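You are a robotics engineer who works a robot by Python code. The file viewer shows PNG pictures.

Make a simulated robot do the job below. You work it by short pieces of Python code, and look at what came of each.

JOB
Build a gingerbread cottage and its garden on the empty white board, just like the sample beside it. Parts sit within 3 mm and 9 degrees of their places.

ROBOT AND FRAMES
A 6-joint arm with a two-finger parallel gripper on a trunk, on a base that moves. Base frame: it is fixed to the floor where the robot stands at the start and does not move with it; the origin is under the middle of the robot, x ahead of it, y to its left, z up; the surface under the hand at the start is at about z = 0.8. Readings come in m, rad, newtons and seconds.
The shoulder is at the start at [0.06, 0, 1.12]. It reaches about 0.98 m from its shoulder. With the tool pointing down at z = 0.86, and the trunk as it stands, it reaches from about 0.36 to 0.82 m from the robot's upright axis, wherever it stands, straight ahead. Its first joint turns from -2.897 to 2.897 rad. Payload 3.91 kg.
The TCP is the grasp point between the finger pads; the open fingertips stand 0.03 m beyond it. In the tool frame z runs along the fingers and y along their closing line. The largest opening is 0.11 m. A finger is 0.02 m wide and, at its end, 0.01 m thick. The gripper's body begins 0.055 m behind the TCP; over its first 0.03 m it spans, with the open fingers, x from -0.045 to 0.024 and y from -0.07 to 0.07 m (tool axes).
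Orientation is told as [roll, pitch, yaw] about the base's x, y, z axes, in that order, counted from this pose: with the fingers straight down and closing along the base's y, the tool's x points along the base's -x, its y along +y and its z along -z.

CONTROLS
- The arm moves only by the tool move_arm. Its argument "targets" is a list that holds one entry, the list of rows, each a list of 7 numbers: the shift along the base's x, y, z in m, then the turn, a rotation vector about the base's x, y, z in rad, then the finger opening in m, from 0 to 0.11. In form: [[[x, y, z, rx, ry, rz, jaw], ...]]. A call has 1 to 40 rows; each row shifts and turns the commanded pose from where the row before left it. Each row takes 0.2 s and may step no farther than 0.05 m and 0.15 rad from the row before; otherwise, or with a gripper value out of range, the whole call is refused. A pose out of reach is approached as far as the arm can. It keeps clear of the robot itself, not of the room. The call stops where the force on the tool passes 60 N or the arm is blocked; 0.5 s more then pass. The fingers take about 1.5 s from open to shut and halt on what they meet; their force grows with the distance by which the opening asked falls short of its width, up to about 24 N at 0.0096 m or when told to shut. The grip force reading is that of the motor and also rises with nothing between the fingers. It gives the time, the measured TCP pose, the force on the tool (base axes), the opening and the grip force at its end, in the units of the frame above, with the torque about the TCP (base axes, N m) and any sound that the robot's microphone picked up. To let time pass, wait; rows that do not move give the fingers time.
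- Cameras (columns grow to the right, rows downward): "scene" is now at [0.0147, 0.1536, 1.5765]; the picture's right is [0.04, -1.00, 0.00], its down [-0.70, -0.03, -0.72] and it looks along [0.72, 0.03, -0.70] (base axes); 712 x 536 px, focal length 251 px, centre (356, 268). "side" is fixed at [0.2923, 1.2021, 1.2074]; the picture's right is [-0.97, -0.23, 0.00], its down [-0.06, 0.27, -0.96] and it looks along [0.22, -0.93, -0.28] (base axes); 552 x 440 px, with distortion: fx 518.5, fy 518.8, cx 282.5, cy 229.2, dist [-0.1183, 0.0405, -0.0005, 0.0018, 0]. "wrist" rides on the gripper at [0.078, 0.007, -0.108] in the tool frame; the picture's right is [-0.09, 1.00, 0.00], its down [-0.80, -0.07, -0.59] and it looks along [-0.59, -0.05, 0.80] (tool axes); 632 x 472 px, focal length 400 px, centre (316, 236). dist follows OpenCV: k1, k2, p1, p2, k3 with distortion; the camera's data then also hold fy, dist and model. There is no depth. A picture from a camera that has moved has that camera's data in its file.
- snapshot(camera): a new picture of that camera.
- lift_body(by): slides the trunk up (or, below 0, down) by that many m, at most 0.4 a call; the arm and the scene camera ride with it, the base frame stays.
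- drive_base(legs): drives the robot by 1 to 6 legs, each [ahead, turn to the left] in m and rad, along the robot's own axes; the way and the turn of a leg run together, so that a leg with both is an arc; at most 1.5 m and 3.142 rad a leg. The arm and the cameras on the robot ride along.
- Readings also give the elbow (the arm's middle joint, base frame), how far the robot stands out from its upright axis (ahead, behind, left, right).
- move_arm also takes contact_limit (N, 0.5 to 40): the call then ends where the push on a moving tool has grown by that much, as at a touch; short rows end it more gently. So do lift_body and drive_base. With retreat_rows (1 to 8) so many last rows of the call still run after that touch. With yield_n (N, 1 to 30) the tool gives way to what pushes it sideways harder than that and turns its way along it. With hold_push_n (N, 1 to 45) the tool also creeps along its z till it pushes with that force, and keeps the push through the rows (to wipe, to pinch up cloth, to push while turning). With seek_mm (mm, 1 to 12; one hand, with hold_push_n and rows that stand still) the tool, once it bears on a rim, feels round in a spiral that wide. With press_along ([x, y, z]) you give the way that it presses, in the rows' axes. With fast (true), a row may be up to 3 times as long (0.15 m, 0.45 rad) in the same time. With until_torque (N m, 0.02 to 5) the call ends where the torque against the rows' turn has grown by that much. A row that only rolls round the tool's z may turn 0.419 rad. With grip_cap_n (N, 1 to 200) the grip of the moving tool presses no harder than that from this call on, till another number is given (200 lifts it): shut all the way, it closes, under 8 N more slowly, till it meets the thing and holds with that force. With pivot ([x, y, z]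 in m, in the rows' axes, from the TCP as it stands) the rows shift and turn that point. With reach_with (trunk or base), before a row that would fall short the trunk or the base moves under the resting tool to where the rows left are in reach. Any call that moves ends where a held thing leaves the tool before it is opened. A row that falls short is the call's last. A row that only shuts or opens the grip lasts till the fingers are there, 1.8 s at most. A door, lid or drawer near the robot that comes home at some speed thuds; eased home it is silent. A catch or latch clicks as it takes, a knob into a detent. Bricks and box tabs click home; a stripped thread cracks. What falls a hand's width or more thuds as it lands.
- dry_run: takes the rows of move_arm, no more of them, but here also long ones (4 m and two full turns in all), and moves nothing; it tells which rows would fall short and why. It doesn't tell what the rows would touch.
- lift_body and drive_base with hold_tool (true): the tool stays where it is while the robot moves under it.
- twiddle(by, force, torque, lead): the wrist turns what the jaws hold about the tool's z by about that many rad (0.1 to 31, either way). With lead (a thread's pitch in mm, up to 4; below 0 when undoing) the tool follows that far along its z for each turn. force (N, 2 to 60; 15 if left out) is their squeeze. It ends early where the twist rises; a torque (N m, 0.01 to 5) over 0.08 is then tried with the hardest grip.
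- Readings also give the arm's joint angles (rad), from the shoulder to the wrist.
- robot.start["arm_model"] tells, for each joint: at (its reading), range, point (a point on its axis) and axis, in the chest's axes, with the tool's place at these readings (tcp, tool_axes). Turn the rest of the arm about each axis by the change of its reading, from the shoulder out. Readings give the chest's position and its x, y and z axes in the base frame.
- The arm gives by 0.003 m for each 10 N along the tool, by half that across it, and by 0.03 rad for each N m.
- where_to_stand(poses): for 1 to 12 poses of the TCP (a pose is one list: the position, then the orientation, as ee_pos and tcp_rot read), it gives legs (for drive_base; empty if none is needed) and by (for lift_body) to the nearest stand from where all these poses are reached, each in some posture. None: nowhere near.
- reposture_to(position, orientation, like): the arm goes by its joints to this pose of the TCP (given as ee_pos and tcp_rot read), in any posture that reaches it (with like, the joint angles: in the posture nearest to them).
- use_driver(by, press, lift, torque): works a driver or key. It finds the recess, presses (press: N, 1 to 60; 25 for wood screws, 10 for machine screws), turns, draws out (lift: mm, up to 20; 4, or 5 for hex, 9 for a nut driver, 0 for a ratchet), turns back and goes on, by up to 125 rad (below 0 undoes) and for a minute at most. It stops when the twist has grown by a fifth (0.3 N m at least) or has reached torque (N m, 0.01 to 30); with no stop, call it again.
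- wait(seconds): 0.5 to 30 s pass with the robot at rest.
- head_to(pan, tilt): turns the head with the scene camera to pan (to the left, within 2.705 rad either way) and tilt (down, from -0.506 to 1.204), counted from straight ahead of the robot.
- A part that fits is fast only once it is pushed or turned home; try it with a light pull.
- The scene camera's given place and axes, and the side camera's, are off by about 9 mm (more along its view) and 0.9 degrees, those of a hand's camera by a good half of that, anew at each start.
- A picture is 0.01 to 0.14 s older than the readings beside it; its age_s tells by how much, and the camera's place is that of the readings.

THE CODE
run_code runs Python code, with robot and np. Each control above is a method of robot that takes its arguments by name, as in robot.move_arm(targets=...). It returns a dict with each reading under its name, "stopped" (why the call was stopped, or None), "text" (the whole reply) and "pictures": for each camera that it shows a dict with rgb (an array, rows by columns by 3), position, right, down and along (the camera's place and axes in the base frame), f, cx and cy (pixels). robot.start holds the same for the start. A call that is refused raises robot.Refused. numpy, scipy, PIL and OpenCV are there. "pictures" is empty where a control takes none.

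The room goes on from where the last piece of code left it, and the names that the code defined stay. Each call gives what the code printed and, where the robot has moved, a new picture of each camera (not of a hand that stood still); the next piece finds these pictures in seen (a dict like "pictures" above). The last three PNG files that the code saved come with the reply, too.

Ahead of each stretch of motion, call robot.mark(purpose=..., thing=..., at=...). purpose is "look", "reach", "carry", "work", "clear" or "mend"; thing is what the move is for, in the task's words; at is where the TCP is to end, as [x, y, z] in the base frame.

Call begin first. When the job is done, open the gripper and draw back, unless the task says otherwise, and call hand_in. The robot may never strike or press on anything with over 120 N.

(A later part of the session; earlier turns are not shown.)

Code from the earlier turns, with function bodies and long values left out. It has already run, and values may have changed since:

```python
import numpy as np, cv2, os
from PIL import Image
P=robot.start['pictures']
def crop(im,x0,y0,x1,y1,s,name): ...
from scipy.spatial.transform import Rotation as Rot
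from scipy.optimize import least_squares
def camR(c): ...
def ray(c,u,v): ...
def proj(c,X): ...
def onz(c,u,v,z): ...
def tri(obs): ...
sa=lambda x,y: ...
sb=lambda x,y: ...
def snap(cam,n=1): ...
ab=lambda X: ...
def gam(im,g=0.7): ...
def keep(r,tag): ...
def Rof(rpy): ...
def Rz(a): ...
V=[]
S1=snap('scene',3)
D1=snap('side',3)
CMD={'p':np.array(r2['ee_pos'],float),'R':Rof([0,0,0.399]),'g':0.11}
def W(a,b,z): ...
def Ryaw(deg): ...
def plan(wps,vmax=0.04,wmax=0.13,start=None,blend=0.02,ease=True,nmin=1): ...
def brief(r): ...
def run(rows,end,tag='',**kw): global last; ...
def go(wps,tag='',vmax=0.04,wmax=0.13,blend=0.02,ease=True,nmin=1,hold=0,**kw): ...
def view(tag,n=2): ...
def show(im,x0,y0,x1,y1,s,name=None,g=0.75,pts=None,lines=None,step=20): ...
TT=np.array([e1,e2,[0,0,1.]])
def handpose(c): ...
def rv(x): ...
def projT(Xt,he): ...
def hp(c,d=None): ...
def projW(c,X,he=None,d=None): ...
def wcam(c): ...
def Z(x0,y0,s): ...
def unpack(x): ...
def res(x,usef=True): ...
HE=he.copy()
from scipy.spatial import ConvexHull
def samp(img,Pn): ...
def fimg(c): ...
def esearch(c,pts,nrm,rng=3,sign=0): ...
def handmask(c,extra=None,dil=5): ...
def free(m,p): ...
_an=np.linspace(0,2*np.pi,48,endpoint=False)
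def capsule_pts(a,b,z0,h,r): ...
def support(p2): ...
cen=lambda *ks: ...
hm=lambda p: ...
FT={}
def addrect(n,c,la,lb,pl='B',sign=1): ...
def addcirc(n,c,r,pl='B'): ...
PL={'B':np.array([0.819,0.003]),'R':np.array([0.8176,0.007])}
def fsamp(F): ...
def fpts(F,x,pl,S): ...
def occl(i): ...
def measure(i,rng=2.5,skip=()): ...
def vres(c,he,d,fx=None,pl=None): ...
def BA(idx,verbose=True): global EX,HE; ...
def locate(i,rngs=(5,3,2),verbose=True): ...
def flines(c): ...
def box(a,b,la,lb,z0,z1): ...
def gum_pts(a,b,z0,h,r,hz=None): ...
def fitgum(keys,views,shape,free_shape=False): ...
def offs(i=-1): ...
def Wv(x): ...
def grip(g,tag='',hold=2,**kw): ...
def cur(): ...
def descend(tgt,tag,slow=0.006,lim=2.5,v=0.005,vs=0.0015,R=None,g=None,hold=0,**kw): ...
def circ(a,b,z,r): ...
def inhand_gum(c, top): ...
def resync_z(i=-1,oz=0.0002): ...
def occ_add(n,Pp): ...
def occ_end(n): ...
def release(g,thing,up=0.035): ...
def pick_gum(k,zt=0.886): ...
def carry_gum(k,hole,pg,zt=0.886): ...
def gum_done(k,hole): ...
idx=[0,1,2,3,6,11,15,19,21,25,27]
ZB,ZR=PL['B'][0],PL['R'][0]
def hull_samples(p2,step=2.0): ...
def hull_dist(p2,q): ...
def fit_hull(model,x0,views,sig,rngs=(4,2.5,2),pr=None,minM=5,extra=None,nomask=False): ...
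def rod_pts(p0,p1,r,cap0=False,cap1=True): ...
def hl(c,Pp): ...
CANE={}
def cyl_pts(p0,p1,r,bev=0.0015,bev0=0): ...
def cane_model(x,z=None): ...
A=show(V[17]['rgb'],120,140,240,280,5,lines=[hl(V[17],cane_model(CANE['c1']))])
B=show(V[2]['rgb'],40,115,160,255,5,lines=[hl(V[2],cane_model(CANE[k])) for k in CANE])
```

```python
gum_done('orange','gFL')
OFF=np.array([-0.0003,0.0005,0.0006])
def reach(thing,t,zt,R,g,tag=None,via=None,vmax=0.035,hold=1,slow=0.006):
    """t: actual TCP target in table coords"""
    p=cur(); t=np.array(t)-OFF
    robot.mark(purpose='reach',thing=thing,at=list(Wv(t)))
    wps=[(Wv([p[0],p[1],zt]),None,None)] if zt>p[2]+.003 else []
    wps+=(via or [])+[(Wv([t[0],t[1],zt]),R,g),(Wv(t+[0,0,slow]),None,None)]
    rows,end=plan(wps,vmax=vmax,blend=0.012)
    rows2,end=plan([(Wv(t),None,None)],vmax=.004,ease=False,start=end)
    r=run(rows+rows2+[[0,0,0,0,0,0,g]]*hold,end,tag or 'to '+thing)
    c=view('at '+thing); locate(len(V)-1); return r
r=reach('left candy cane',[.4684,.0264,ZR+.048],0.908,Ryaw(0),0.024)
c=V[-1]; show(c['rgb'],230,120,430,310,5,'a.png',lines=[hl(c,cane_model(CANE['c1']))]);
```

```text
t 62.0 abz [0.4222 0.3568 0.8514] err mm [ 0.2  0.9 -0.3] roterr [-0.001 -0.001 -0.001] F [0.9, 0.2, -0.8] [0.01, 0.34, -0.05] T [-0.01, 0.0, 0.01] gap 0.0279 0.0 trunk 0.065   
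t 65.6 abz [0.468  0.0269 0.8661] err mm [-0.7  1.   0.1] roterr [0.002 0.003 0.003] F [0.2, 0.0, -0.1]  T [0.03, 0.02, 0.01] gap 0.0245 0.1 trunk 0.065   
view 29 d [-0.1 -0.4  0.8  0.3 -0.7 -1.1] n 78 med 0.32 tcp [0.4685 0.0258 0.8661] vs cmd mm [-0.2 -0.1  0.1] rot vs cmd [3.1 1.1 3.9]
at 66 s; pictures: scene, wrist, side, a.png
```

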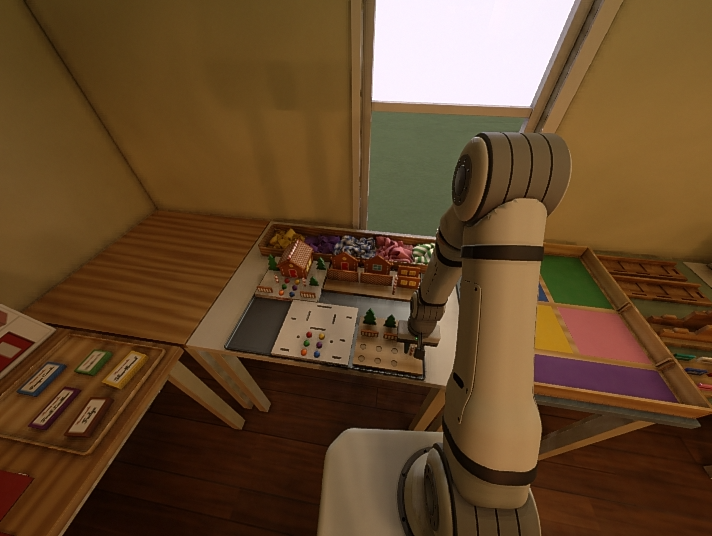

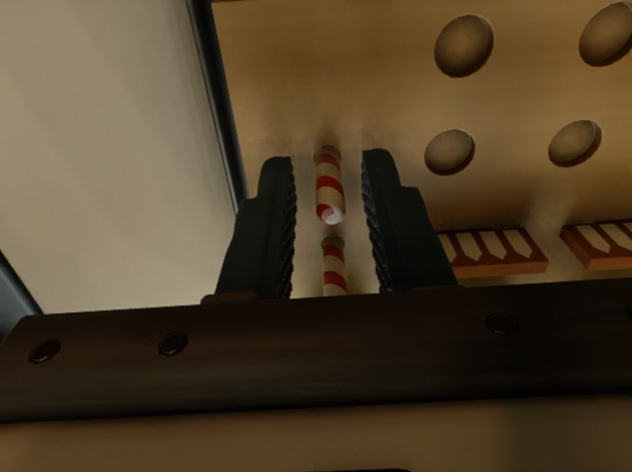

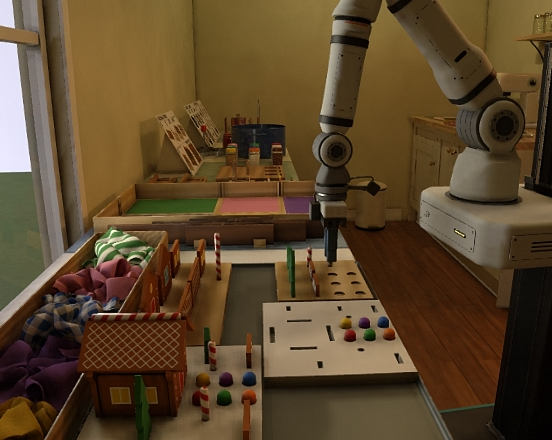

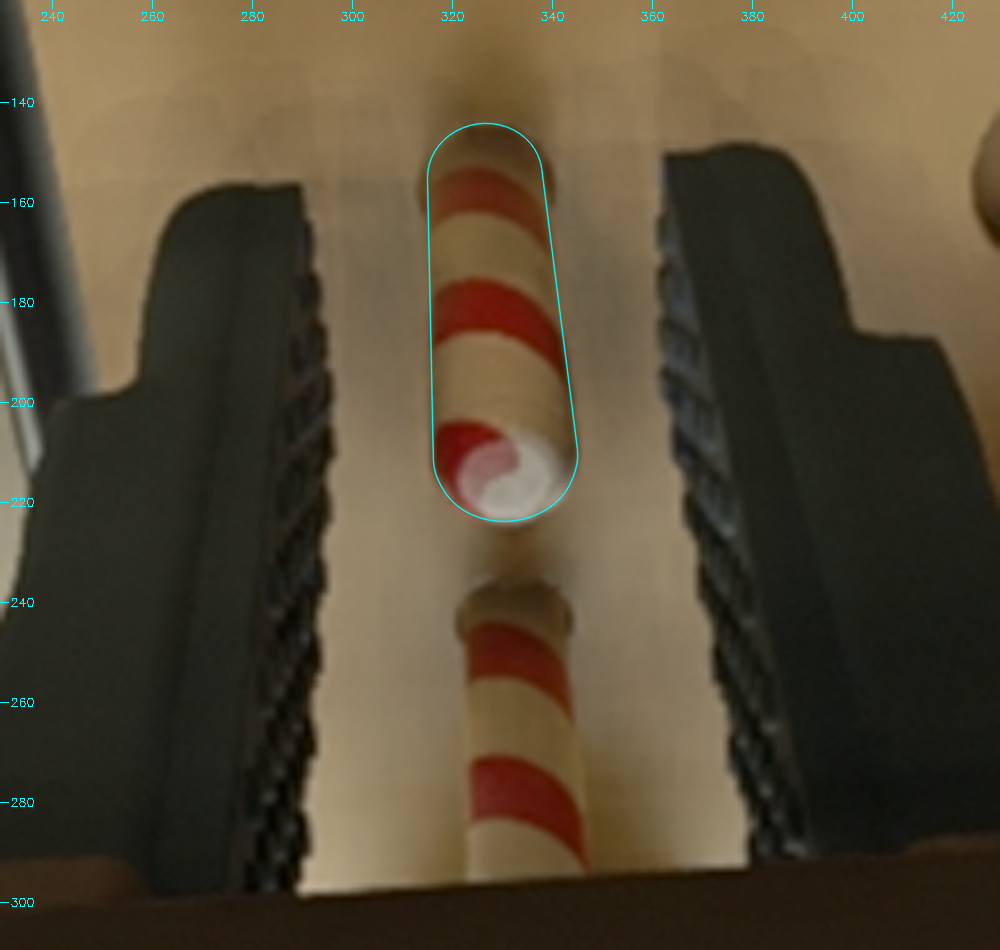

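```python
def take(thing,cap=12):
    r=grip(0.0,'grip '+thing,hold=0,grip_cap_n=cap); c=view('grip '+thing); return locate(len(V)-1)
def carry(thing,t,zt,R=None,held=None,seat=None,via=None,vmax=0.035,hold=2,lift=0.022,wmax=0.13):
    p=cur(); t=np.array(t)-OFF
    robot.mark(purpose='carry',thing=thing,at=list(Wv([t[0],t[1],seat if seat else t[2]])))
    rows,end=plan([(Wv(p+[0,0,lift]),None,None)],vmax=0.011,ease=False)
    rows2,end=plan([(Wv([p[0],p[1],zt]),None,None)]+(via or [])+[(Wv([t[0],t[1],zt]),R,None),(Wv(t),None,None)],vmax=vmax,wmax=wmax,blend=0.012,start=end)
    r=run(rows+rows2+[[0,0,0,0,0,0,rows[-1][6]]]*hold,end,'carry '+thing)
    c=view('over '+thing); c['held']=held; return locate(len(V)-1)
pg,Rg=take('left candy cane'); ig=len(V)-1
x,sd,e=fit_hull(cane_model,[.4684,.0264,0,0,.043,.0045],[2,17,25,29],np.array([.002,.002,.0005,.0005,.003,.0002]),rngs=(2,1.5),minM=14); print(x)
inh=Rg.T@(np.array([x[0],x[1],ZR-.012])-pg); print('bottom in hand',inh)
h=FT['cL']['x']; occ_end('cane1'); HC=box(0,0,.011,.011,0,.064)
pp,RR=carry('left candy cane',[h[0]+inh[0],h[1],pg[2]+ZB-ZR+.022],0.915,held=HC,seat=pg[2]+ZB-ZR)
c=V[-1]
Ht=lambda x:cyl_pts([x[0],0,x[1]],[x[0],0,pg[2]-ZR-.043],.0045,bev0=.0015)
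def hlT(Pp):
    p=projT(Pp,HE); v=p[ConvexHull(p).vertices]; return np.vstack([v,v[:1]])
A=show(c['rgb'],280,110,380,240,7,lines=flines(c)+[hlT(Ht([inh[0],inh[2]]))]);B=show(c['rgb'],280,110,380,240,7);Image.fromarray(np.hstack([A,B])).save('a.png')
D=snap('side',4); show(D['rgb'],320,290,400,360,12,'b.png');
```

```text
t 66.7 abz [0.4664 0.0255 0.8669] err mm [-2.3 -0.4  0.9] roterr [0.002 0.003 0.003] F [-0.1, 0.2, -0.5] [0.19, 0.11, 0.24] T [-0.01, -0.04, 0.01] gap 0.0091 10.6 trunk 0.065   
view 30 d [ 0.3 -0.5  0.5  1.  -0.2 -0.4] n 79 med 0.28 tcp [0.468  0.0258 0.8664] vs cmd mm [-0.7 -0.1  0.5] rot vs cmd [2.8 1.  4.5]
[0.4684 0.0261 0.0001 0.0002 0.0426 0.0048]
bottom in hand [-0.0005  0.0001  0.0599]
t 70.5 abz [0.4715 0.3906 0.8899] err mm [-1.  -1.2 -0.6] roterr [0.002 0.003 0.003] F [0.2, -0.5, -0.5] [-0.23, -0.18, -0.64] T [-0.01, 0.03, -0.04] gap 0.009 11.6 trunk 0.065   
view 31 d [-0.1  0.1 -0.4 -0.6  0.6  0.2] n 86 med 0.08 tcp [0.4715 0.391  0.8909] vs cmd mm [-1.  -0.7  0.4] rot vs cmd [2.5 1.1 2.9]
at 70 s; pictures: scene, wrist, side, a.png, b.png
```

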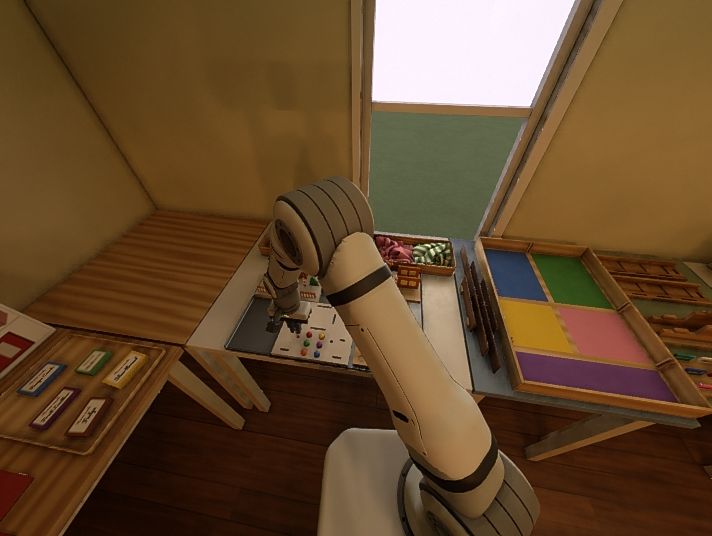

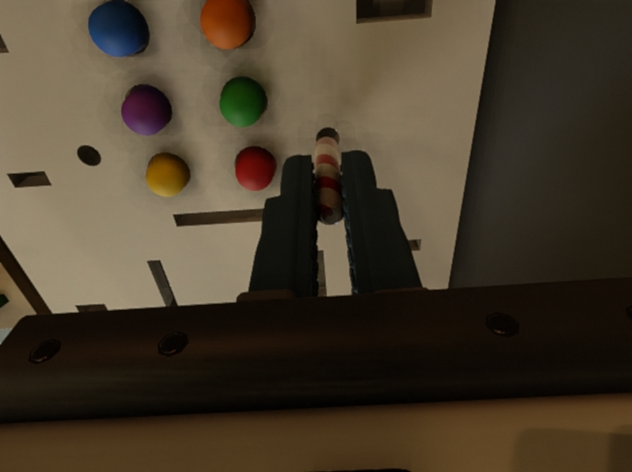

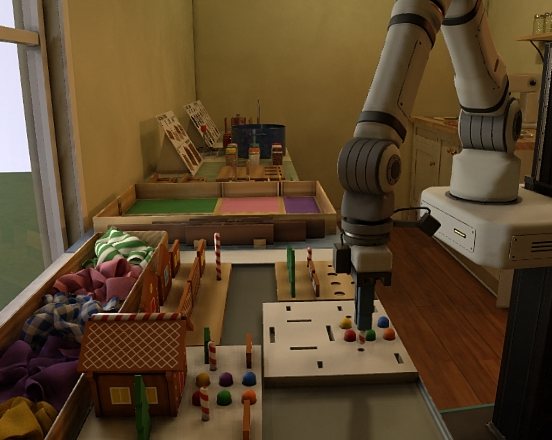

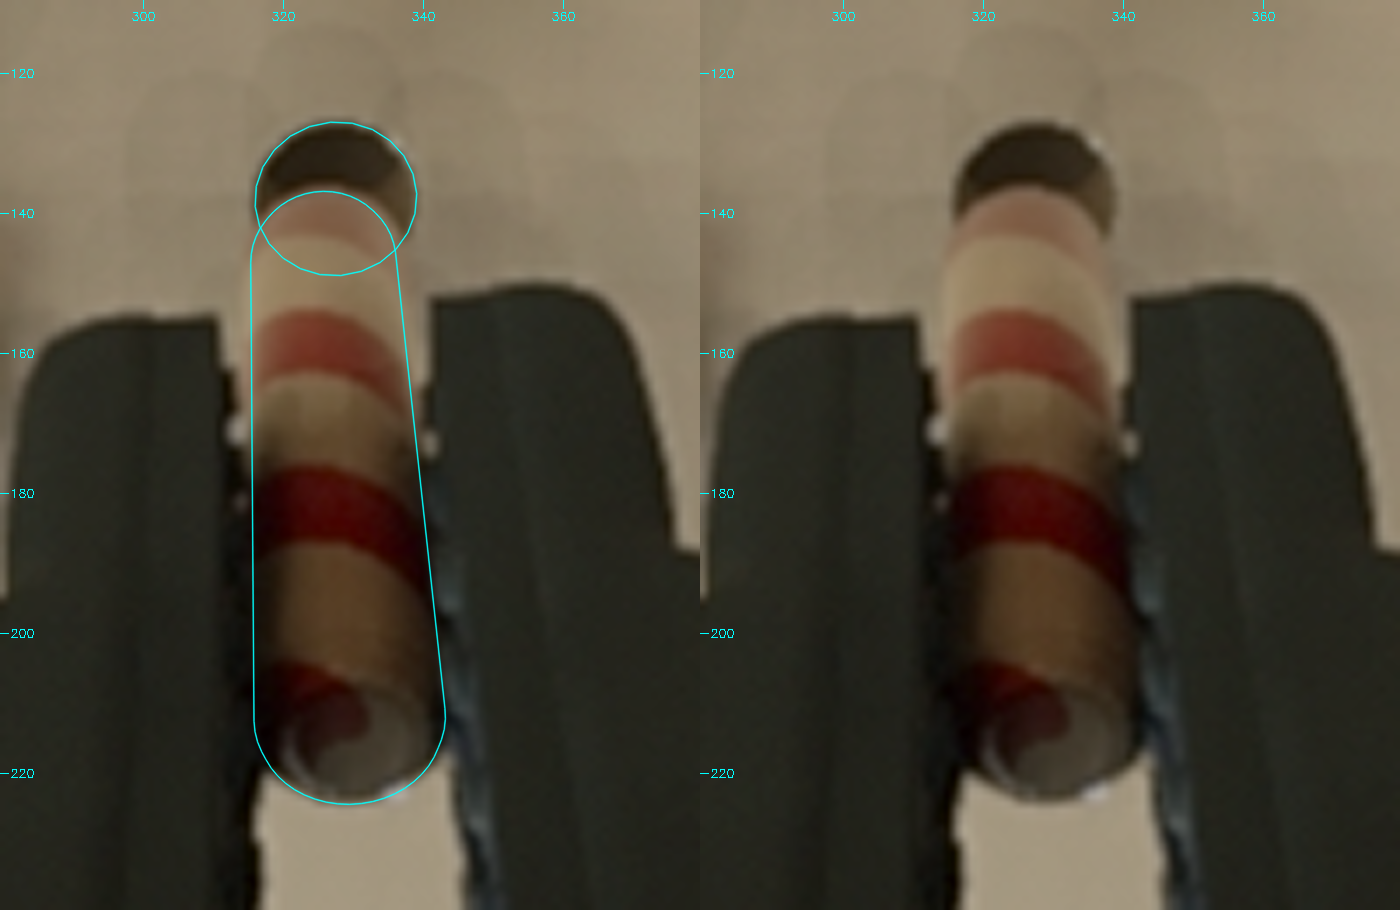

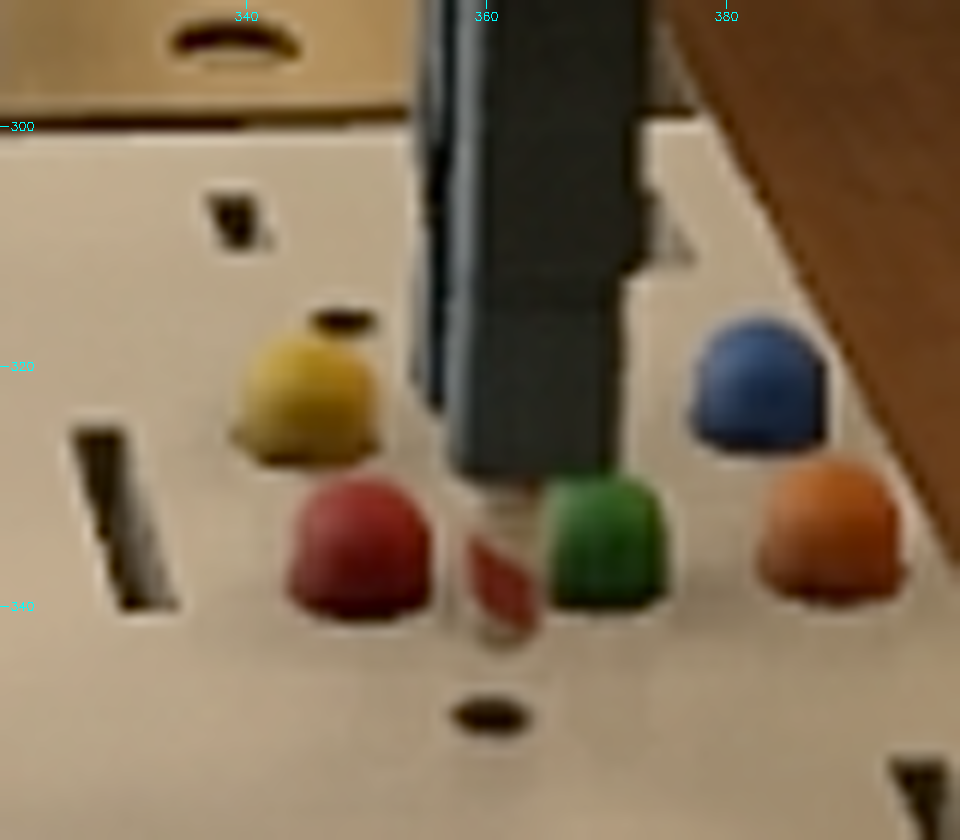

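```python
def insert(thing,pt_tool,target,dz_seat,lim=4,first=0.004,v=0.0025,Rdes=None,extra=0.0,hold=2):
    """pt_tool: point in tool frame that must end at target (a,b); dz_seat: actual TCP z when seated"""
    c=V[-1]; pp,RR=hp(c); held=c.get('held')
    Rn=None; R2=RR
    if Rdes is not None:
        dR=Rdes@RR.T; Rn=TT.T@dR@TT@CMD['R']; R2=Rdes; print('rot corr mrad',Rot.from_matrix(dR).as_rotvec()*1e3)
    bot=pp+R2@np.array(pt_tool); d=np.r_[np.array(target[:2])-bot[:2],dz_seat-extra-pp[2]]; print('corr mm',d*1e3)
    p=cur(); t=p+d
    rows,end=plan([(Wv([t[0],t[1],p[2]-first]),Rn,None)],ease=False,nmin=2)
    rows2,end=plan([(Wv(t),None,None)],vmax=v,ease=False,start=end)
    r=run(rows+rows2+[[0,0,0,0,0,0,rows[-1][6]]]*hold,end,'insert '+thing,contact_limit=lim)
    c=view('in '+thing); c['held']=held; pp,RR=locate(len(V)-1)
    if r['stopped']: resync_z(oz=0.0005)
    print('height over seat mm',round((pp[2]-dz_seat)*1e3,1),'xy off mm',((pp+RR@np.array(pt_tool))[:2]-target[:2])*1e3)
    return r
r=insert('left candy cane',[inh[0],0,inh[2]],h,pg[2]+ZB-ZR)
c=V[-1]; show(c['rgb'],280,110,380,240,7,'a.png',lines=flines(c));
```

```text
corr mm [  0.763    1.0669 -21.8328]
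t 72.6 abz [0.4712 0.3923 0.8788] err mm [-2.1 -0.5 10.2] roterr [0.002 0.003 0.003] F [-0.2, 0.2, 0.2]  T [-0.03, 0.03, 0.02] gap 0.009 10.5 trunk 0.065 STOP stopped in row 8: the force on the tool changed by as much as was asked; the commanded pose now lies on the row's line, as far along as the tool got 
view 32 d [ 0.3  0.  -0.8  0.1  0.5 -0.3] n 69 med 0.08 tcp [0.472  0.3925 0.8783] vs cmd mm [-1.3 -0.2  9.7] rot vs cmd [2.2 1.4 3.1]
height over seat mm 9.3 xy off mm [-0.3233  0.463 ]
at 73 s; pictures: scene, wrist, side, a.png
```

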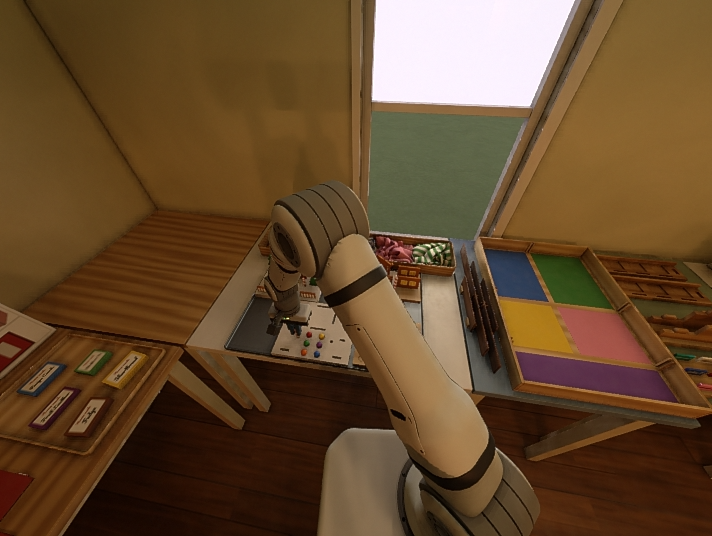

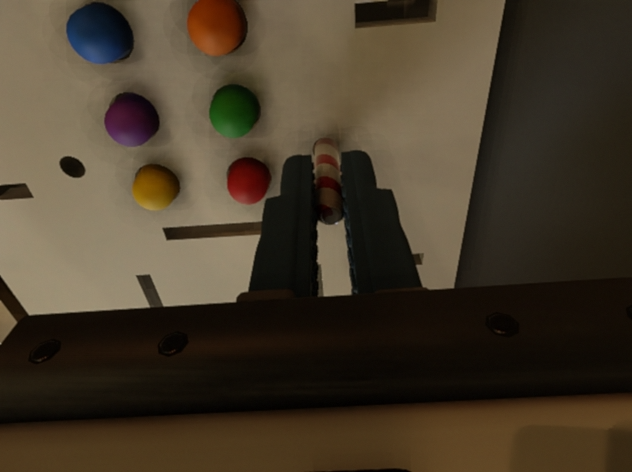

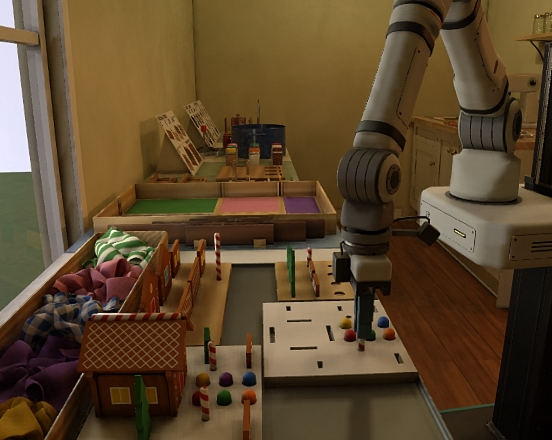

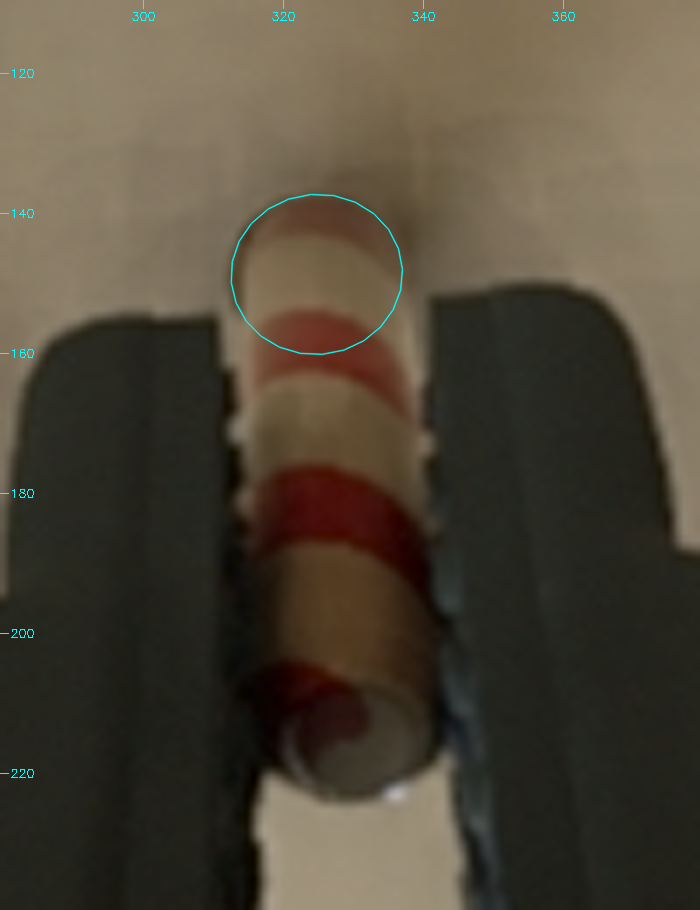

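```python
r=insert('left candy cane',[inh[0],0,inh[2]],h,pg[2]+ZB-ZR,first=0.0005,lim=6,v=.002)
c=V[-1]; show(c['rgb'],280,110,380,240,7,'a.png',lines=flines(c));
```

```text
corr mm [ 0.3233 -0.463  -9.2602]
t 74.5 abz [0.4728 0.3919 0.8709] err mm [-0.9 -0.4  2.3] roterr [0.002 0.003 0.003] F [-0.1, -0.1, 0.1] [-0.17, -0.03, -0.16] T [-0.01, -0.03, -0.02] gap 0.009 11.0 trunk 0.065   
view 33 d [ 0.3  0.2 -0.5 -1.1  0.5 -0.6] n 62 med 0.07 tcp [0.4724 0.3925 0.8701] vs cmd mm [-1.2  0.2  1.5] rot vs cmd [2.9 1.6 2.9]
height over seat mm 1.0 xy off mm [0.0425 0.4565]
at 75 s; pictures: scene, wrist, side, a.png
```

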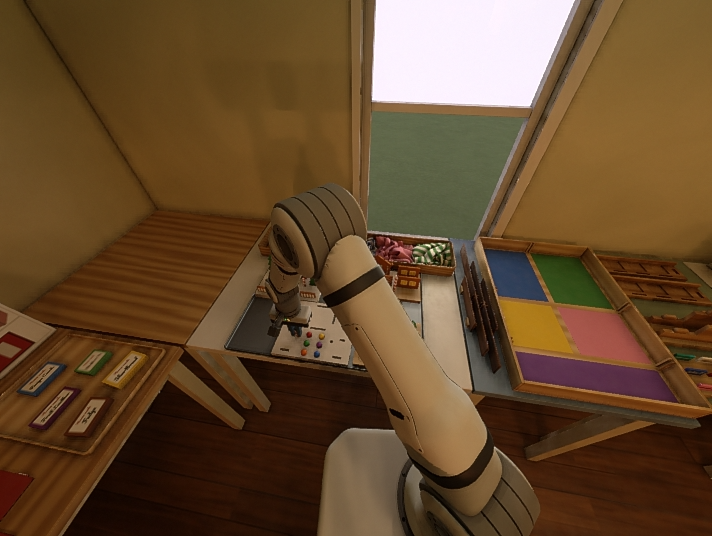

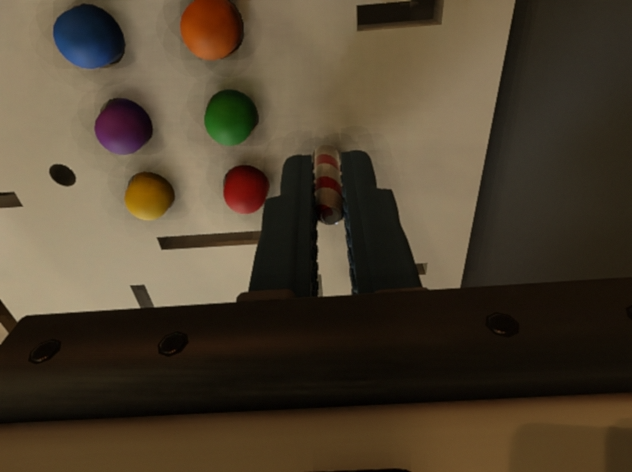

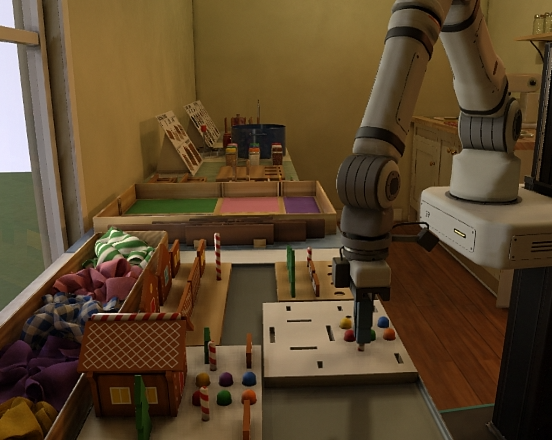

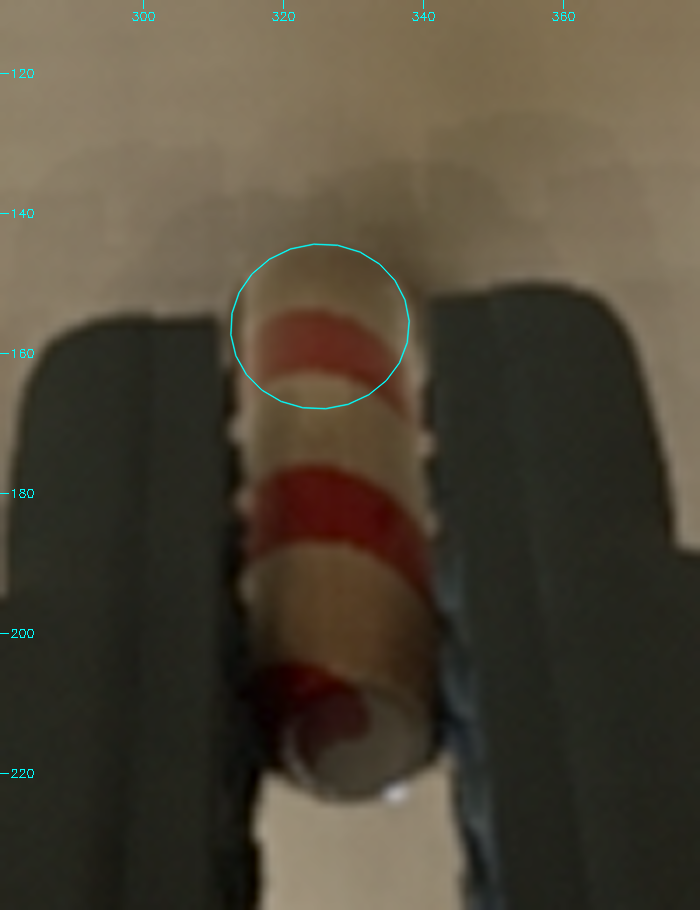

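```python
release(0.022,'left candy cane'); FT['cL']['until']=len(V)-3; occ_add('cL',cyl_pts([*h[:2],ZB],[*h[:2],ZB+.044],.006))
addcirc('r_c1',[.4684,.0262],.0053,pl='R'); FT['r_c1']['since']=len(V)
OFF=np.array([-0.0008,0.0,0.0013])
x,sd,e=fit_hull(cane_model,[.513,.0262,0,0,.0427,.0046],[1,2,25,29],np.array([.002,.002,.0003,.0003,.0005,.0001]),rngs=(3,2,1.5),minM=12); print(x); CANE['c2']=x
r=reach('right candy cane',[x[0],x[1],ZR+.048],0.908,Ryaw(0),0.024)
x,sd,e=fit_hull(cane_model,x,[1,2,29,len(V)-1],np.array([.002,.002,.0003,.0003,.0005,.0001]),rngs=(2,1.5),minM=12); print(x); CANE['c2']=x
pg,Rg=take('right candy cane'); 
inh=Rg.T@(np.array([x[0],x[1],ZR-.012])-pg); print('bottom in hand',inh)
h=FT['cR']['x']; occ_end('cane2')
pp,RR=carry('right candy cane',[h[0]+inh[0],h[1],pg[2]+ZB-ZR+.019],0.922,held=HC,seat=pg[2]+ZB-ZR,via=[(Wv([.475,.10,.922]),None,None)])
addcirc('r_c2',x[:2],.0053,pl='R'); FT['r_c2']['since']=len(V)-1
c=V[-1]
A=show(c['rgb'],280,110,380,240,7,lines=flines(c)+[hlT(Ht([inh[0],inh[2]]))]);B=show(c['rgb'],280,110,380,240,7);Image.fromarray(np.hstack([A,B])).save('a.png')
```

```text
t 75.1 abz [0.473  0.392  0.8706] err mm [-0.6 -0.3  2. ] roterr [0.002 0.003 0.003] F [-0.7, -0.1, 0.5] [0.16, -0.01, -0.15] T [0.03, 0.0, 0.01] gap 0.0222 0.0 trunk 0.065   
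[0.5136 0.0258 0.0003 0.0004 0.041  0.0047]
t 79.0 abz [0.513  0.0247 0.8668] err mm [-1.4 -1.1  1.5] roterr [0.001 0.004 0.005] F [-0.8, -0.2, -0.7]  T [0.01, -0.02, -0.04] gap 0.023 0.1 trunk 0.065   
view 34 d [ 0.3 -0.1  0.4  0.1  0.2 -0.6] n 44 med 0.58 tcp [0.5132 0.0256 0.866 ] vs cmd mm [-1.2 -0.1  0.7] rot vs cmd [2.  3.1 5.2]
[0.5137 0.0259 0.0006 0.0002 0.0415 0.0048]
t 80.1 abz [0.5135 0.0248 0.8673] err mm [-0.9 -0.9  2. ] roterr [ 0.     0.003 -0.004] F [-0.5, -0.3, 0.7] [-0.06, 0.2, 0.11] T [-0.01, -0.02, -0.02] gap 0.0089 12.2 trunk 0.065   
view 35 d [ 0.4 -0.1  0.4 -0.5  0.4 -0.6] n 45 med 0.68 tcp [0.5139 0.0258 0.8667] vs cmd mm [-0.5  0.   1.4] rot vs cmd [ 1.6  3.5 -2.9]
bottom in hand [-0.     -0.      0.0601]
t 83.4 abz [0.4707 0.2803 0.887 ] err mm [-2.   0.2 -0. ] roterr [ 0.     0.003 -0.006] F [-0.6, 0.7, 0.2] [-0.44, -0.31, -0.32] T [-0.02, 0.0, 0.02] gap 0.0089 12.0 trunk 0.065   
view 36 d [ 0.5 -0.2  0.7  0.1  0.3 -0.1] n 148 med 0.17 tcp [0.4716 0.2804 0.8877] vs cmd mm [-1.1  0.2  0.6] rot vs cmd [ 0.9  3.1 -4.7]
at 83 s; pictures: scene, wrist, side, a.png
```

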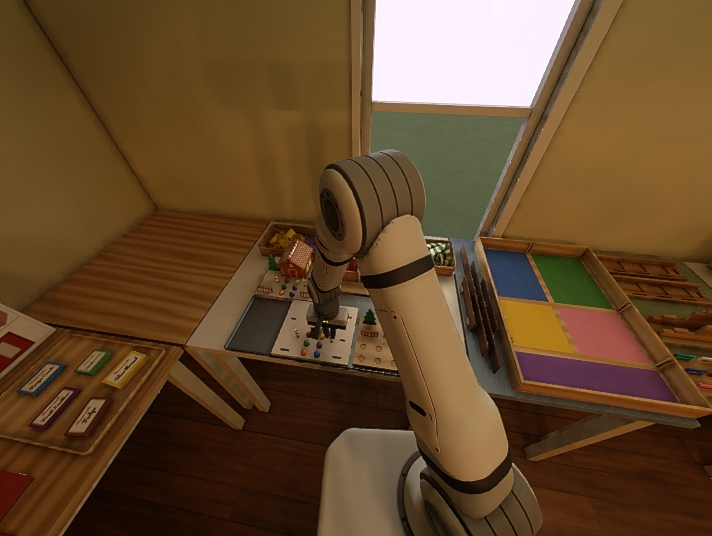

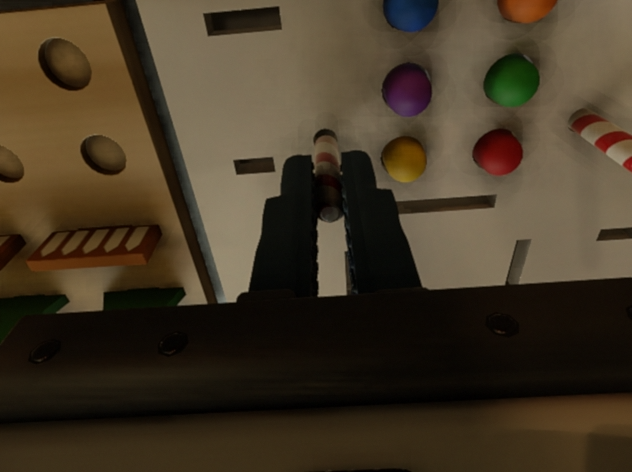

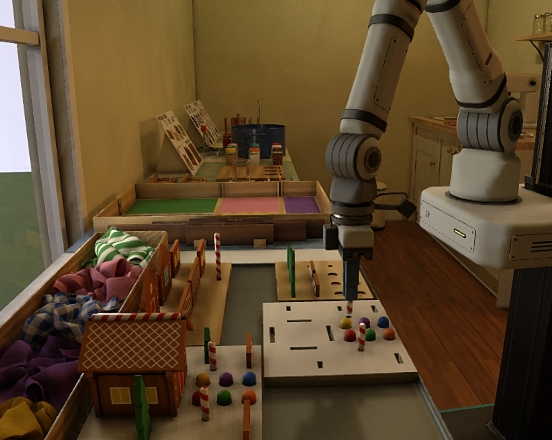

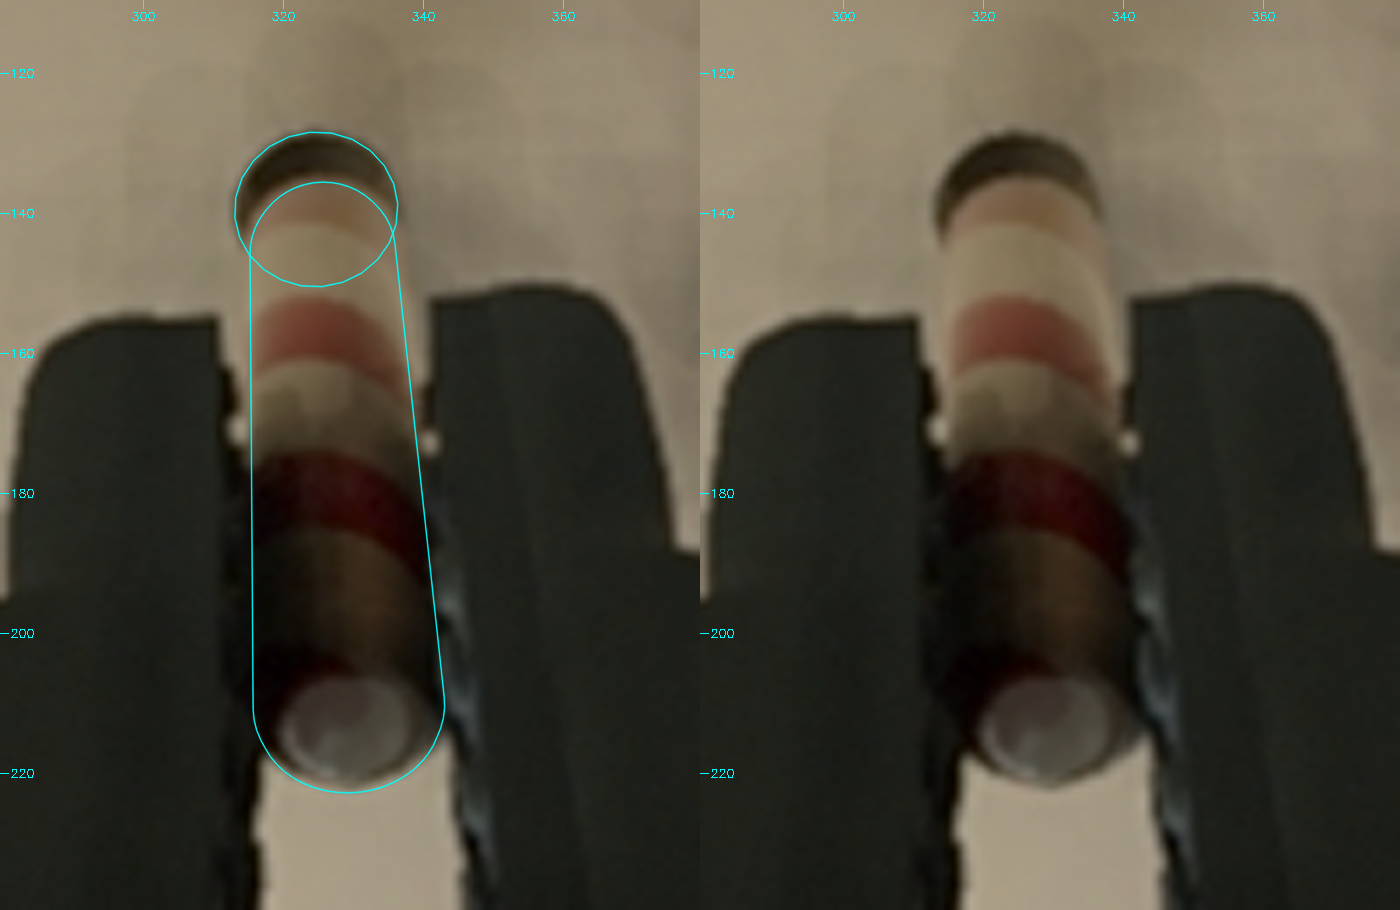

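```python
r=insert('right candy cane',[inh[0]+.0002,0,inh[2]],h,pg[2]+ZB-ZR,first=0.003,lim=7,v=.002)
c=V[-1]; show(c['rgb'],280,110,380,240,7,'a.png',lines=flines(c));
```

```text
corr mm [  0.6974  -0.2656 -18.3444]
t 86.0 abz [0.4709 0.2803 0.871 ] err mm [-2.4  0.5  2.3] roterr [ 0.001  0.001 -0.004] F [0.3, 0.4, 0.6] [0.86, 0.45, 0.15] T [-0.02, -0.01, -0.02] gap 0.0089 12.5 trunk 0.065   
view 37 d [ 0.4 -0.3  0.1  0.5  0.4 -0.8] n 121 med 0.2 tcp [0.4717 0.2806 0.8705] vs cmd mm [-1.6  0.7  1.8] rot vs cmd [ 1.5  1.5 -3.9]
height over seat mm 1.1 xy off mm [-0.4225  0.5443]
at 86 s; pictures: scene, wrist, side, a.png
```

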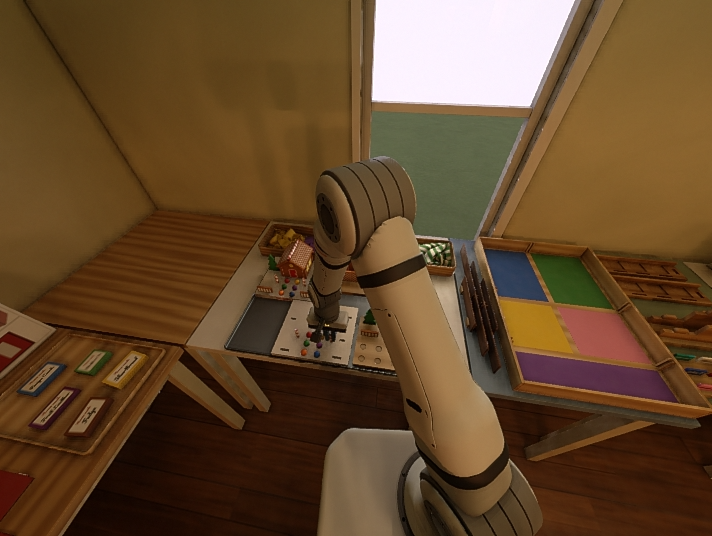

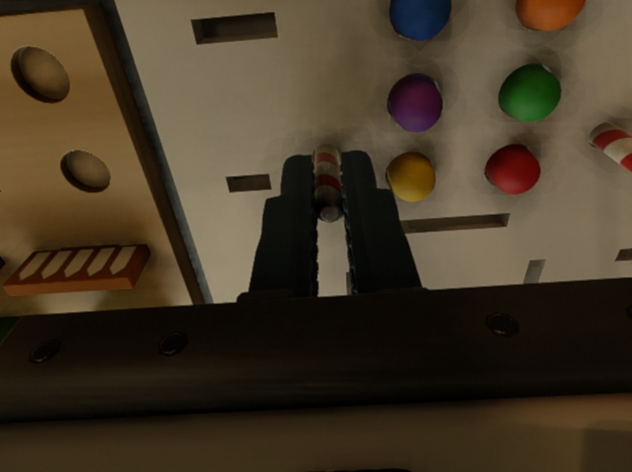

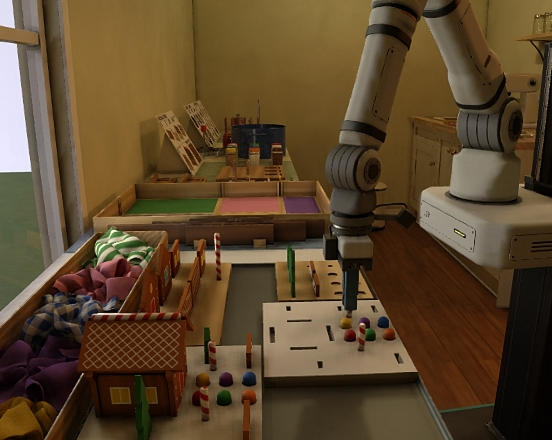

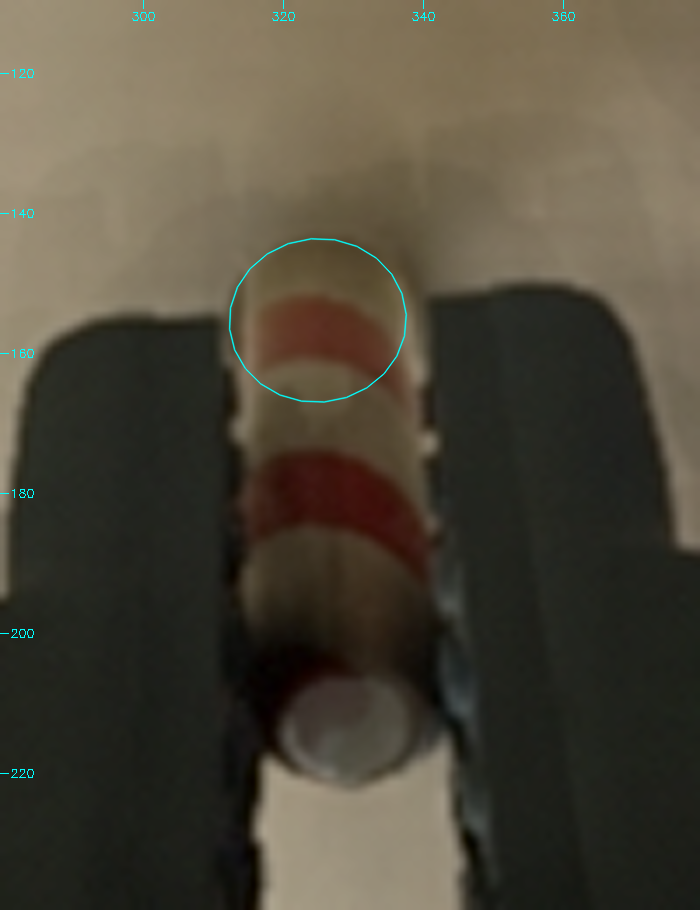

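```python
c1=wcam(V[1]);c2=wcam(V[2])
# tall tree outline on its front face
za_=Z(170,20,5)
def ona(cam,u,v,a):
    o,d=ray(cam,u,v); return o+d*(a-o[0])/d[0]
for nm,pl in {'tall':[(921,674),(998,744),(958,748),(1055,818),(1010,821),(1130,908),(1192,817),(1163,818),(1197,735),(1165,737),(1187,656)],'mid':[(546,698),(592,755),(557,760),(612,808),(582,815),(657,872),(738,802),(705,804),(768,745),(740,747),(786,682)],'small':[(176,722),(208,762),(174,766),(212,803),(185,808),(238,845),(325,797),(290,800),(364,755),(330,758),(392,709)]}.items():
    print(nm); print(np.array([ona(c1,*za_(*p),.5568)-[0,0,ZR] for p in pl])[:,1:].T)
# calibrate side camera against the board
D=snap('side',6); Dt={**{k:D[k] for k in('f','fy','cx','cy','dist')},'position':TT@D['position'],'right':TT@D['right'],'down':TT@D['down'],'along':TT@D['along']}
D0=P['side']
L=[]
for n,F in FT.items():
    S_=np.linspace(0,2*np.pi,25) if F['kind']=='circ' else np.array([(-1,-1,0,0),(1,-1,0,0),(1,1,0,0),(-1,1,0,0),(-1,-1,0,0)],float)
    L.append(proj(Dt,fpts(F,F['x'],PL[F['pl']],S_)[0]))
show(D1['rgb'],250,240,430,400,7,'a.png',lines=L);
show(S1['rgb'],245,235,345,310,13,'b.png');
```

```text
tall
[[ 0.1428  0.1535  0.1467  0.1596  0.1525  0.1669  0.1806  0.1761  0.1865  0.1812  0.1904]
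 [-0.0006  0.0288  0.0292  0.0553  0.0552  0.0834  0.0581  0.0578  0.0308  0.0307  0.0003]]
mid
[[ 0.0741  0.084   0.0779  0.0884  0.0835  0.0965  0.1093  0.1039  0.1146  0.1097  0.1183]
 [-0.0024  0.0218  0.0227  0.0414  0.0431  0.0633  0.0425  0.0424  0.0229  0.0229 -0.0015]]
small
[[ 0.0047  0.0145  0.0084  0.0185  0.014   0.0262  0.0384  0.0323  0.0429  0.0369  0.0455]
 [-0.0041  0.0134  0.014   0.0292  0.0303  0.0448  0.03    0.0302  0.0152  0.0154 -0.0027]]
at 86 s; pictures: a.png, b.png
```

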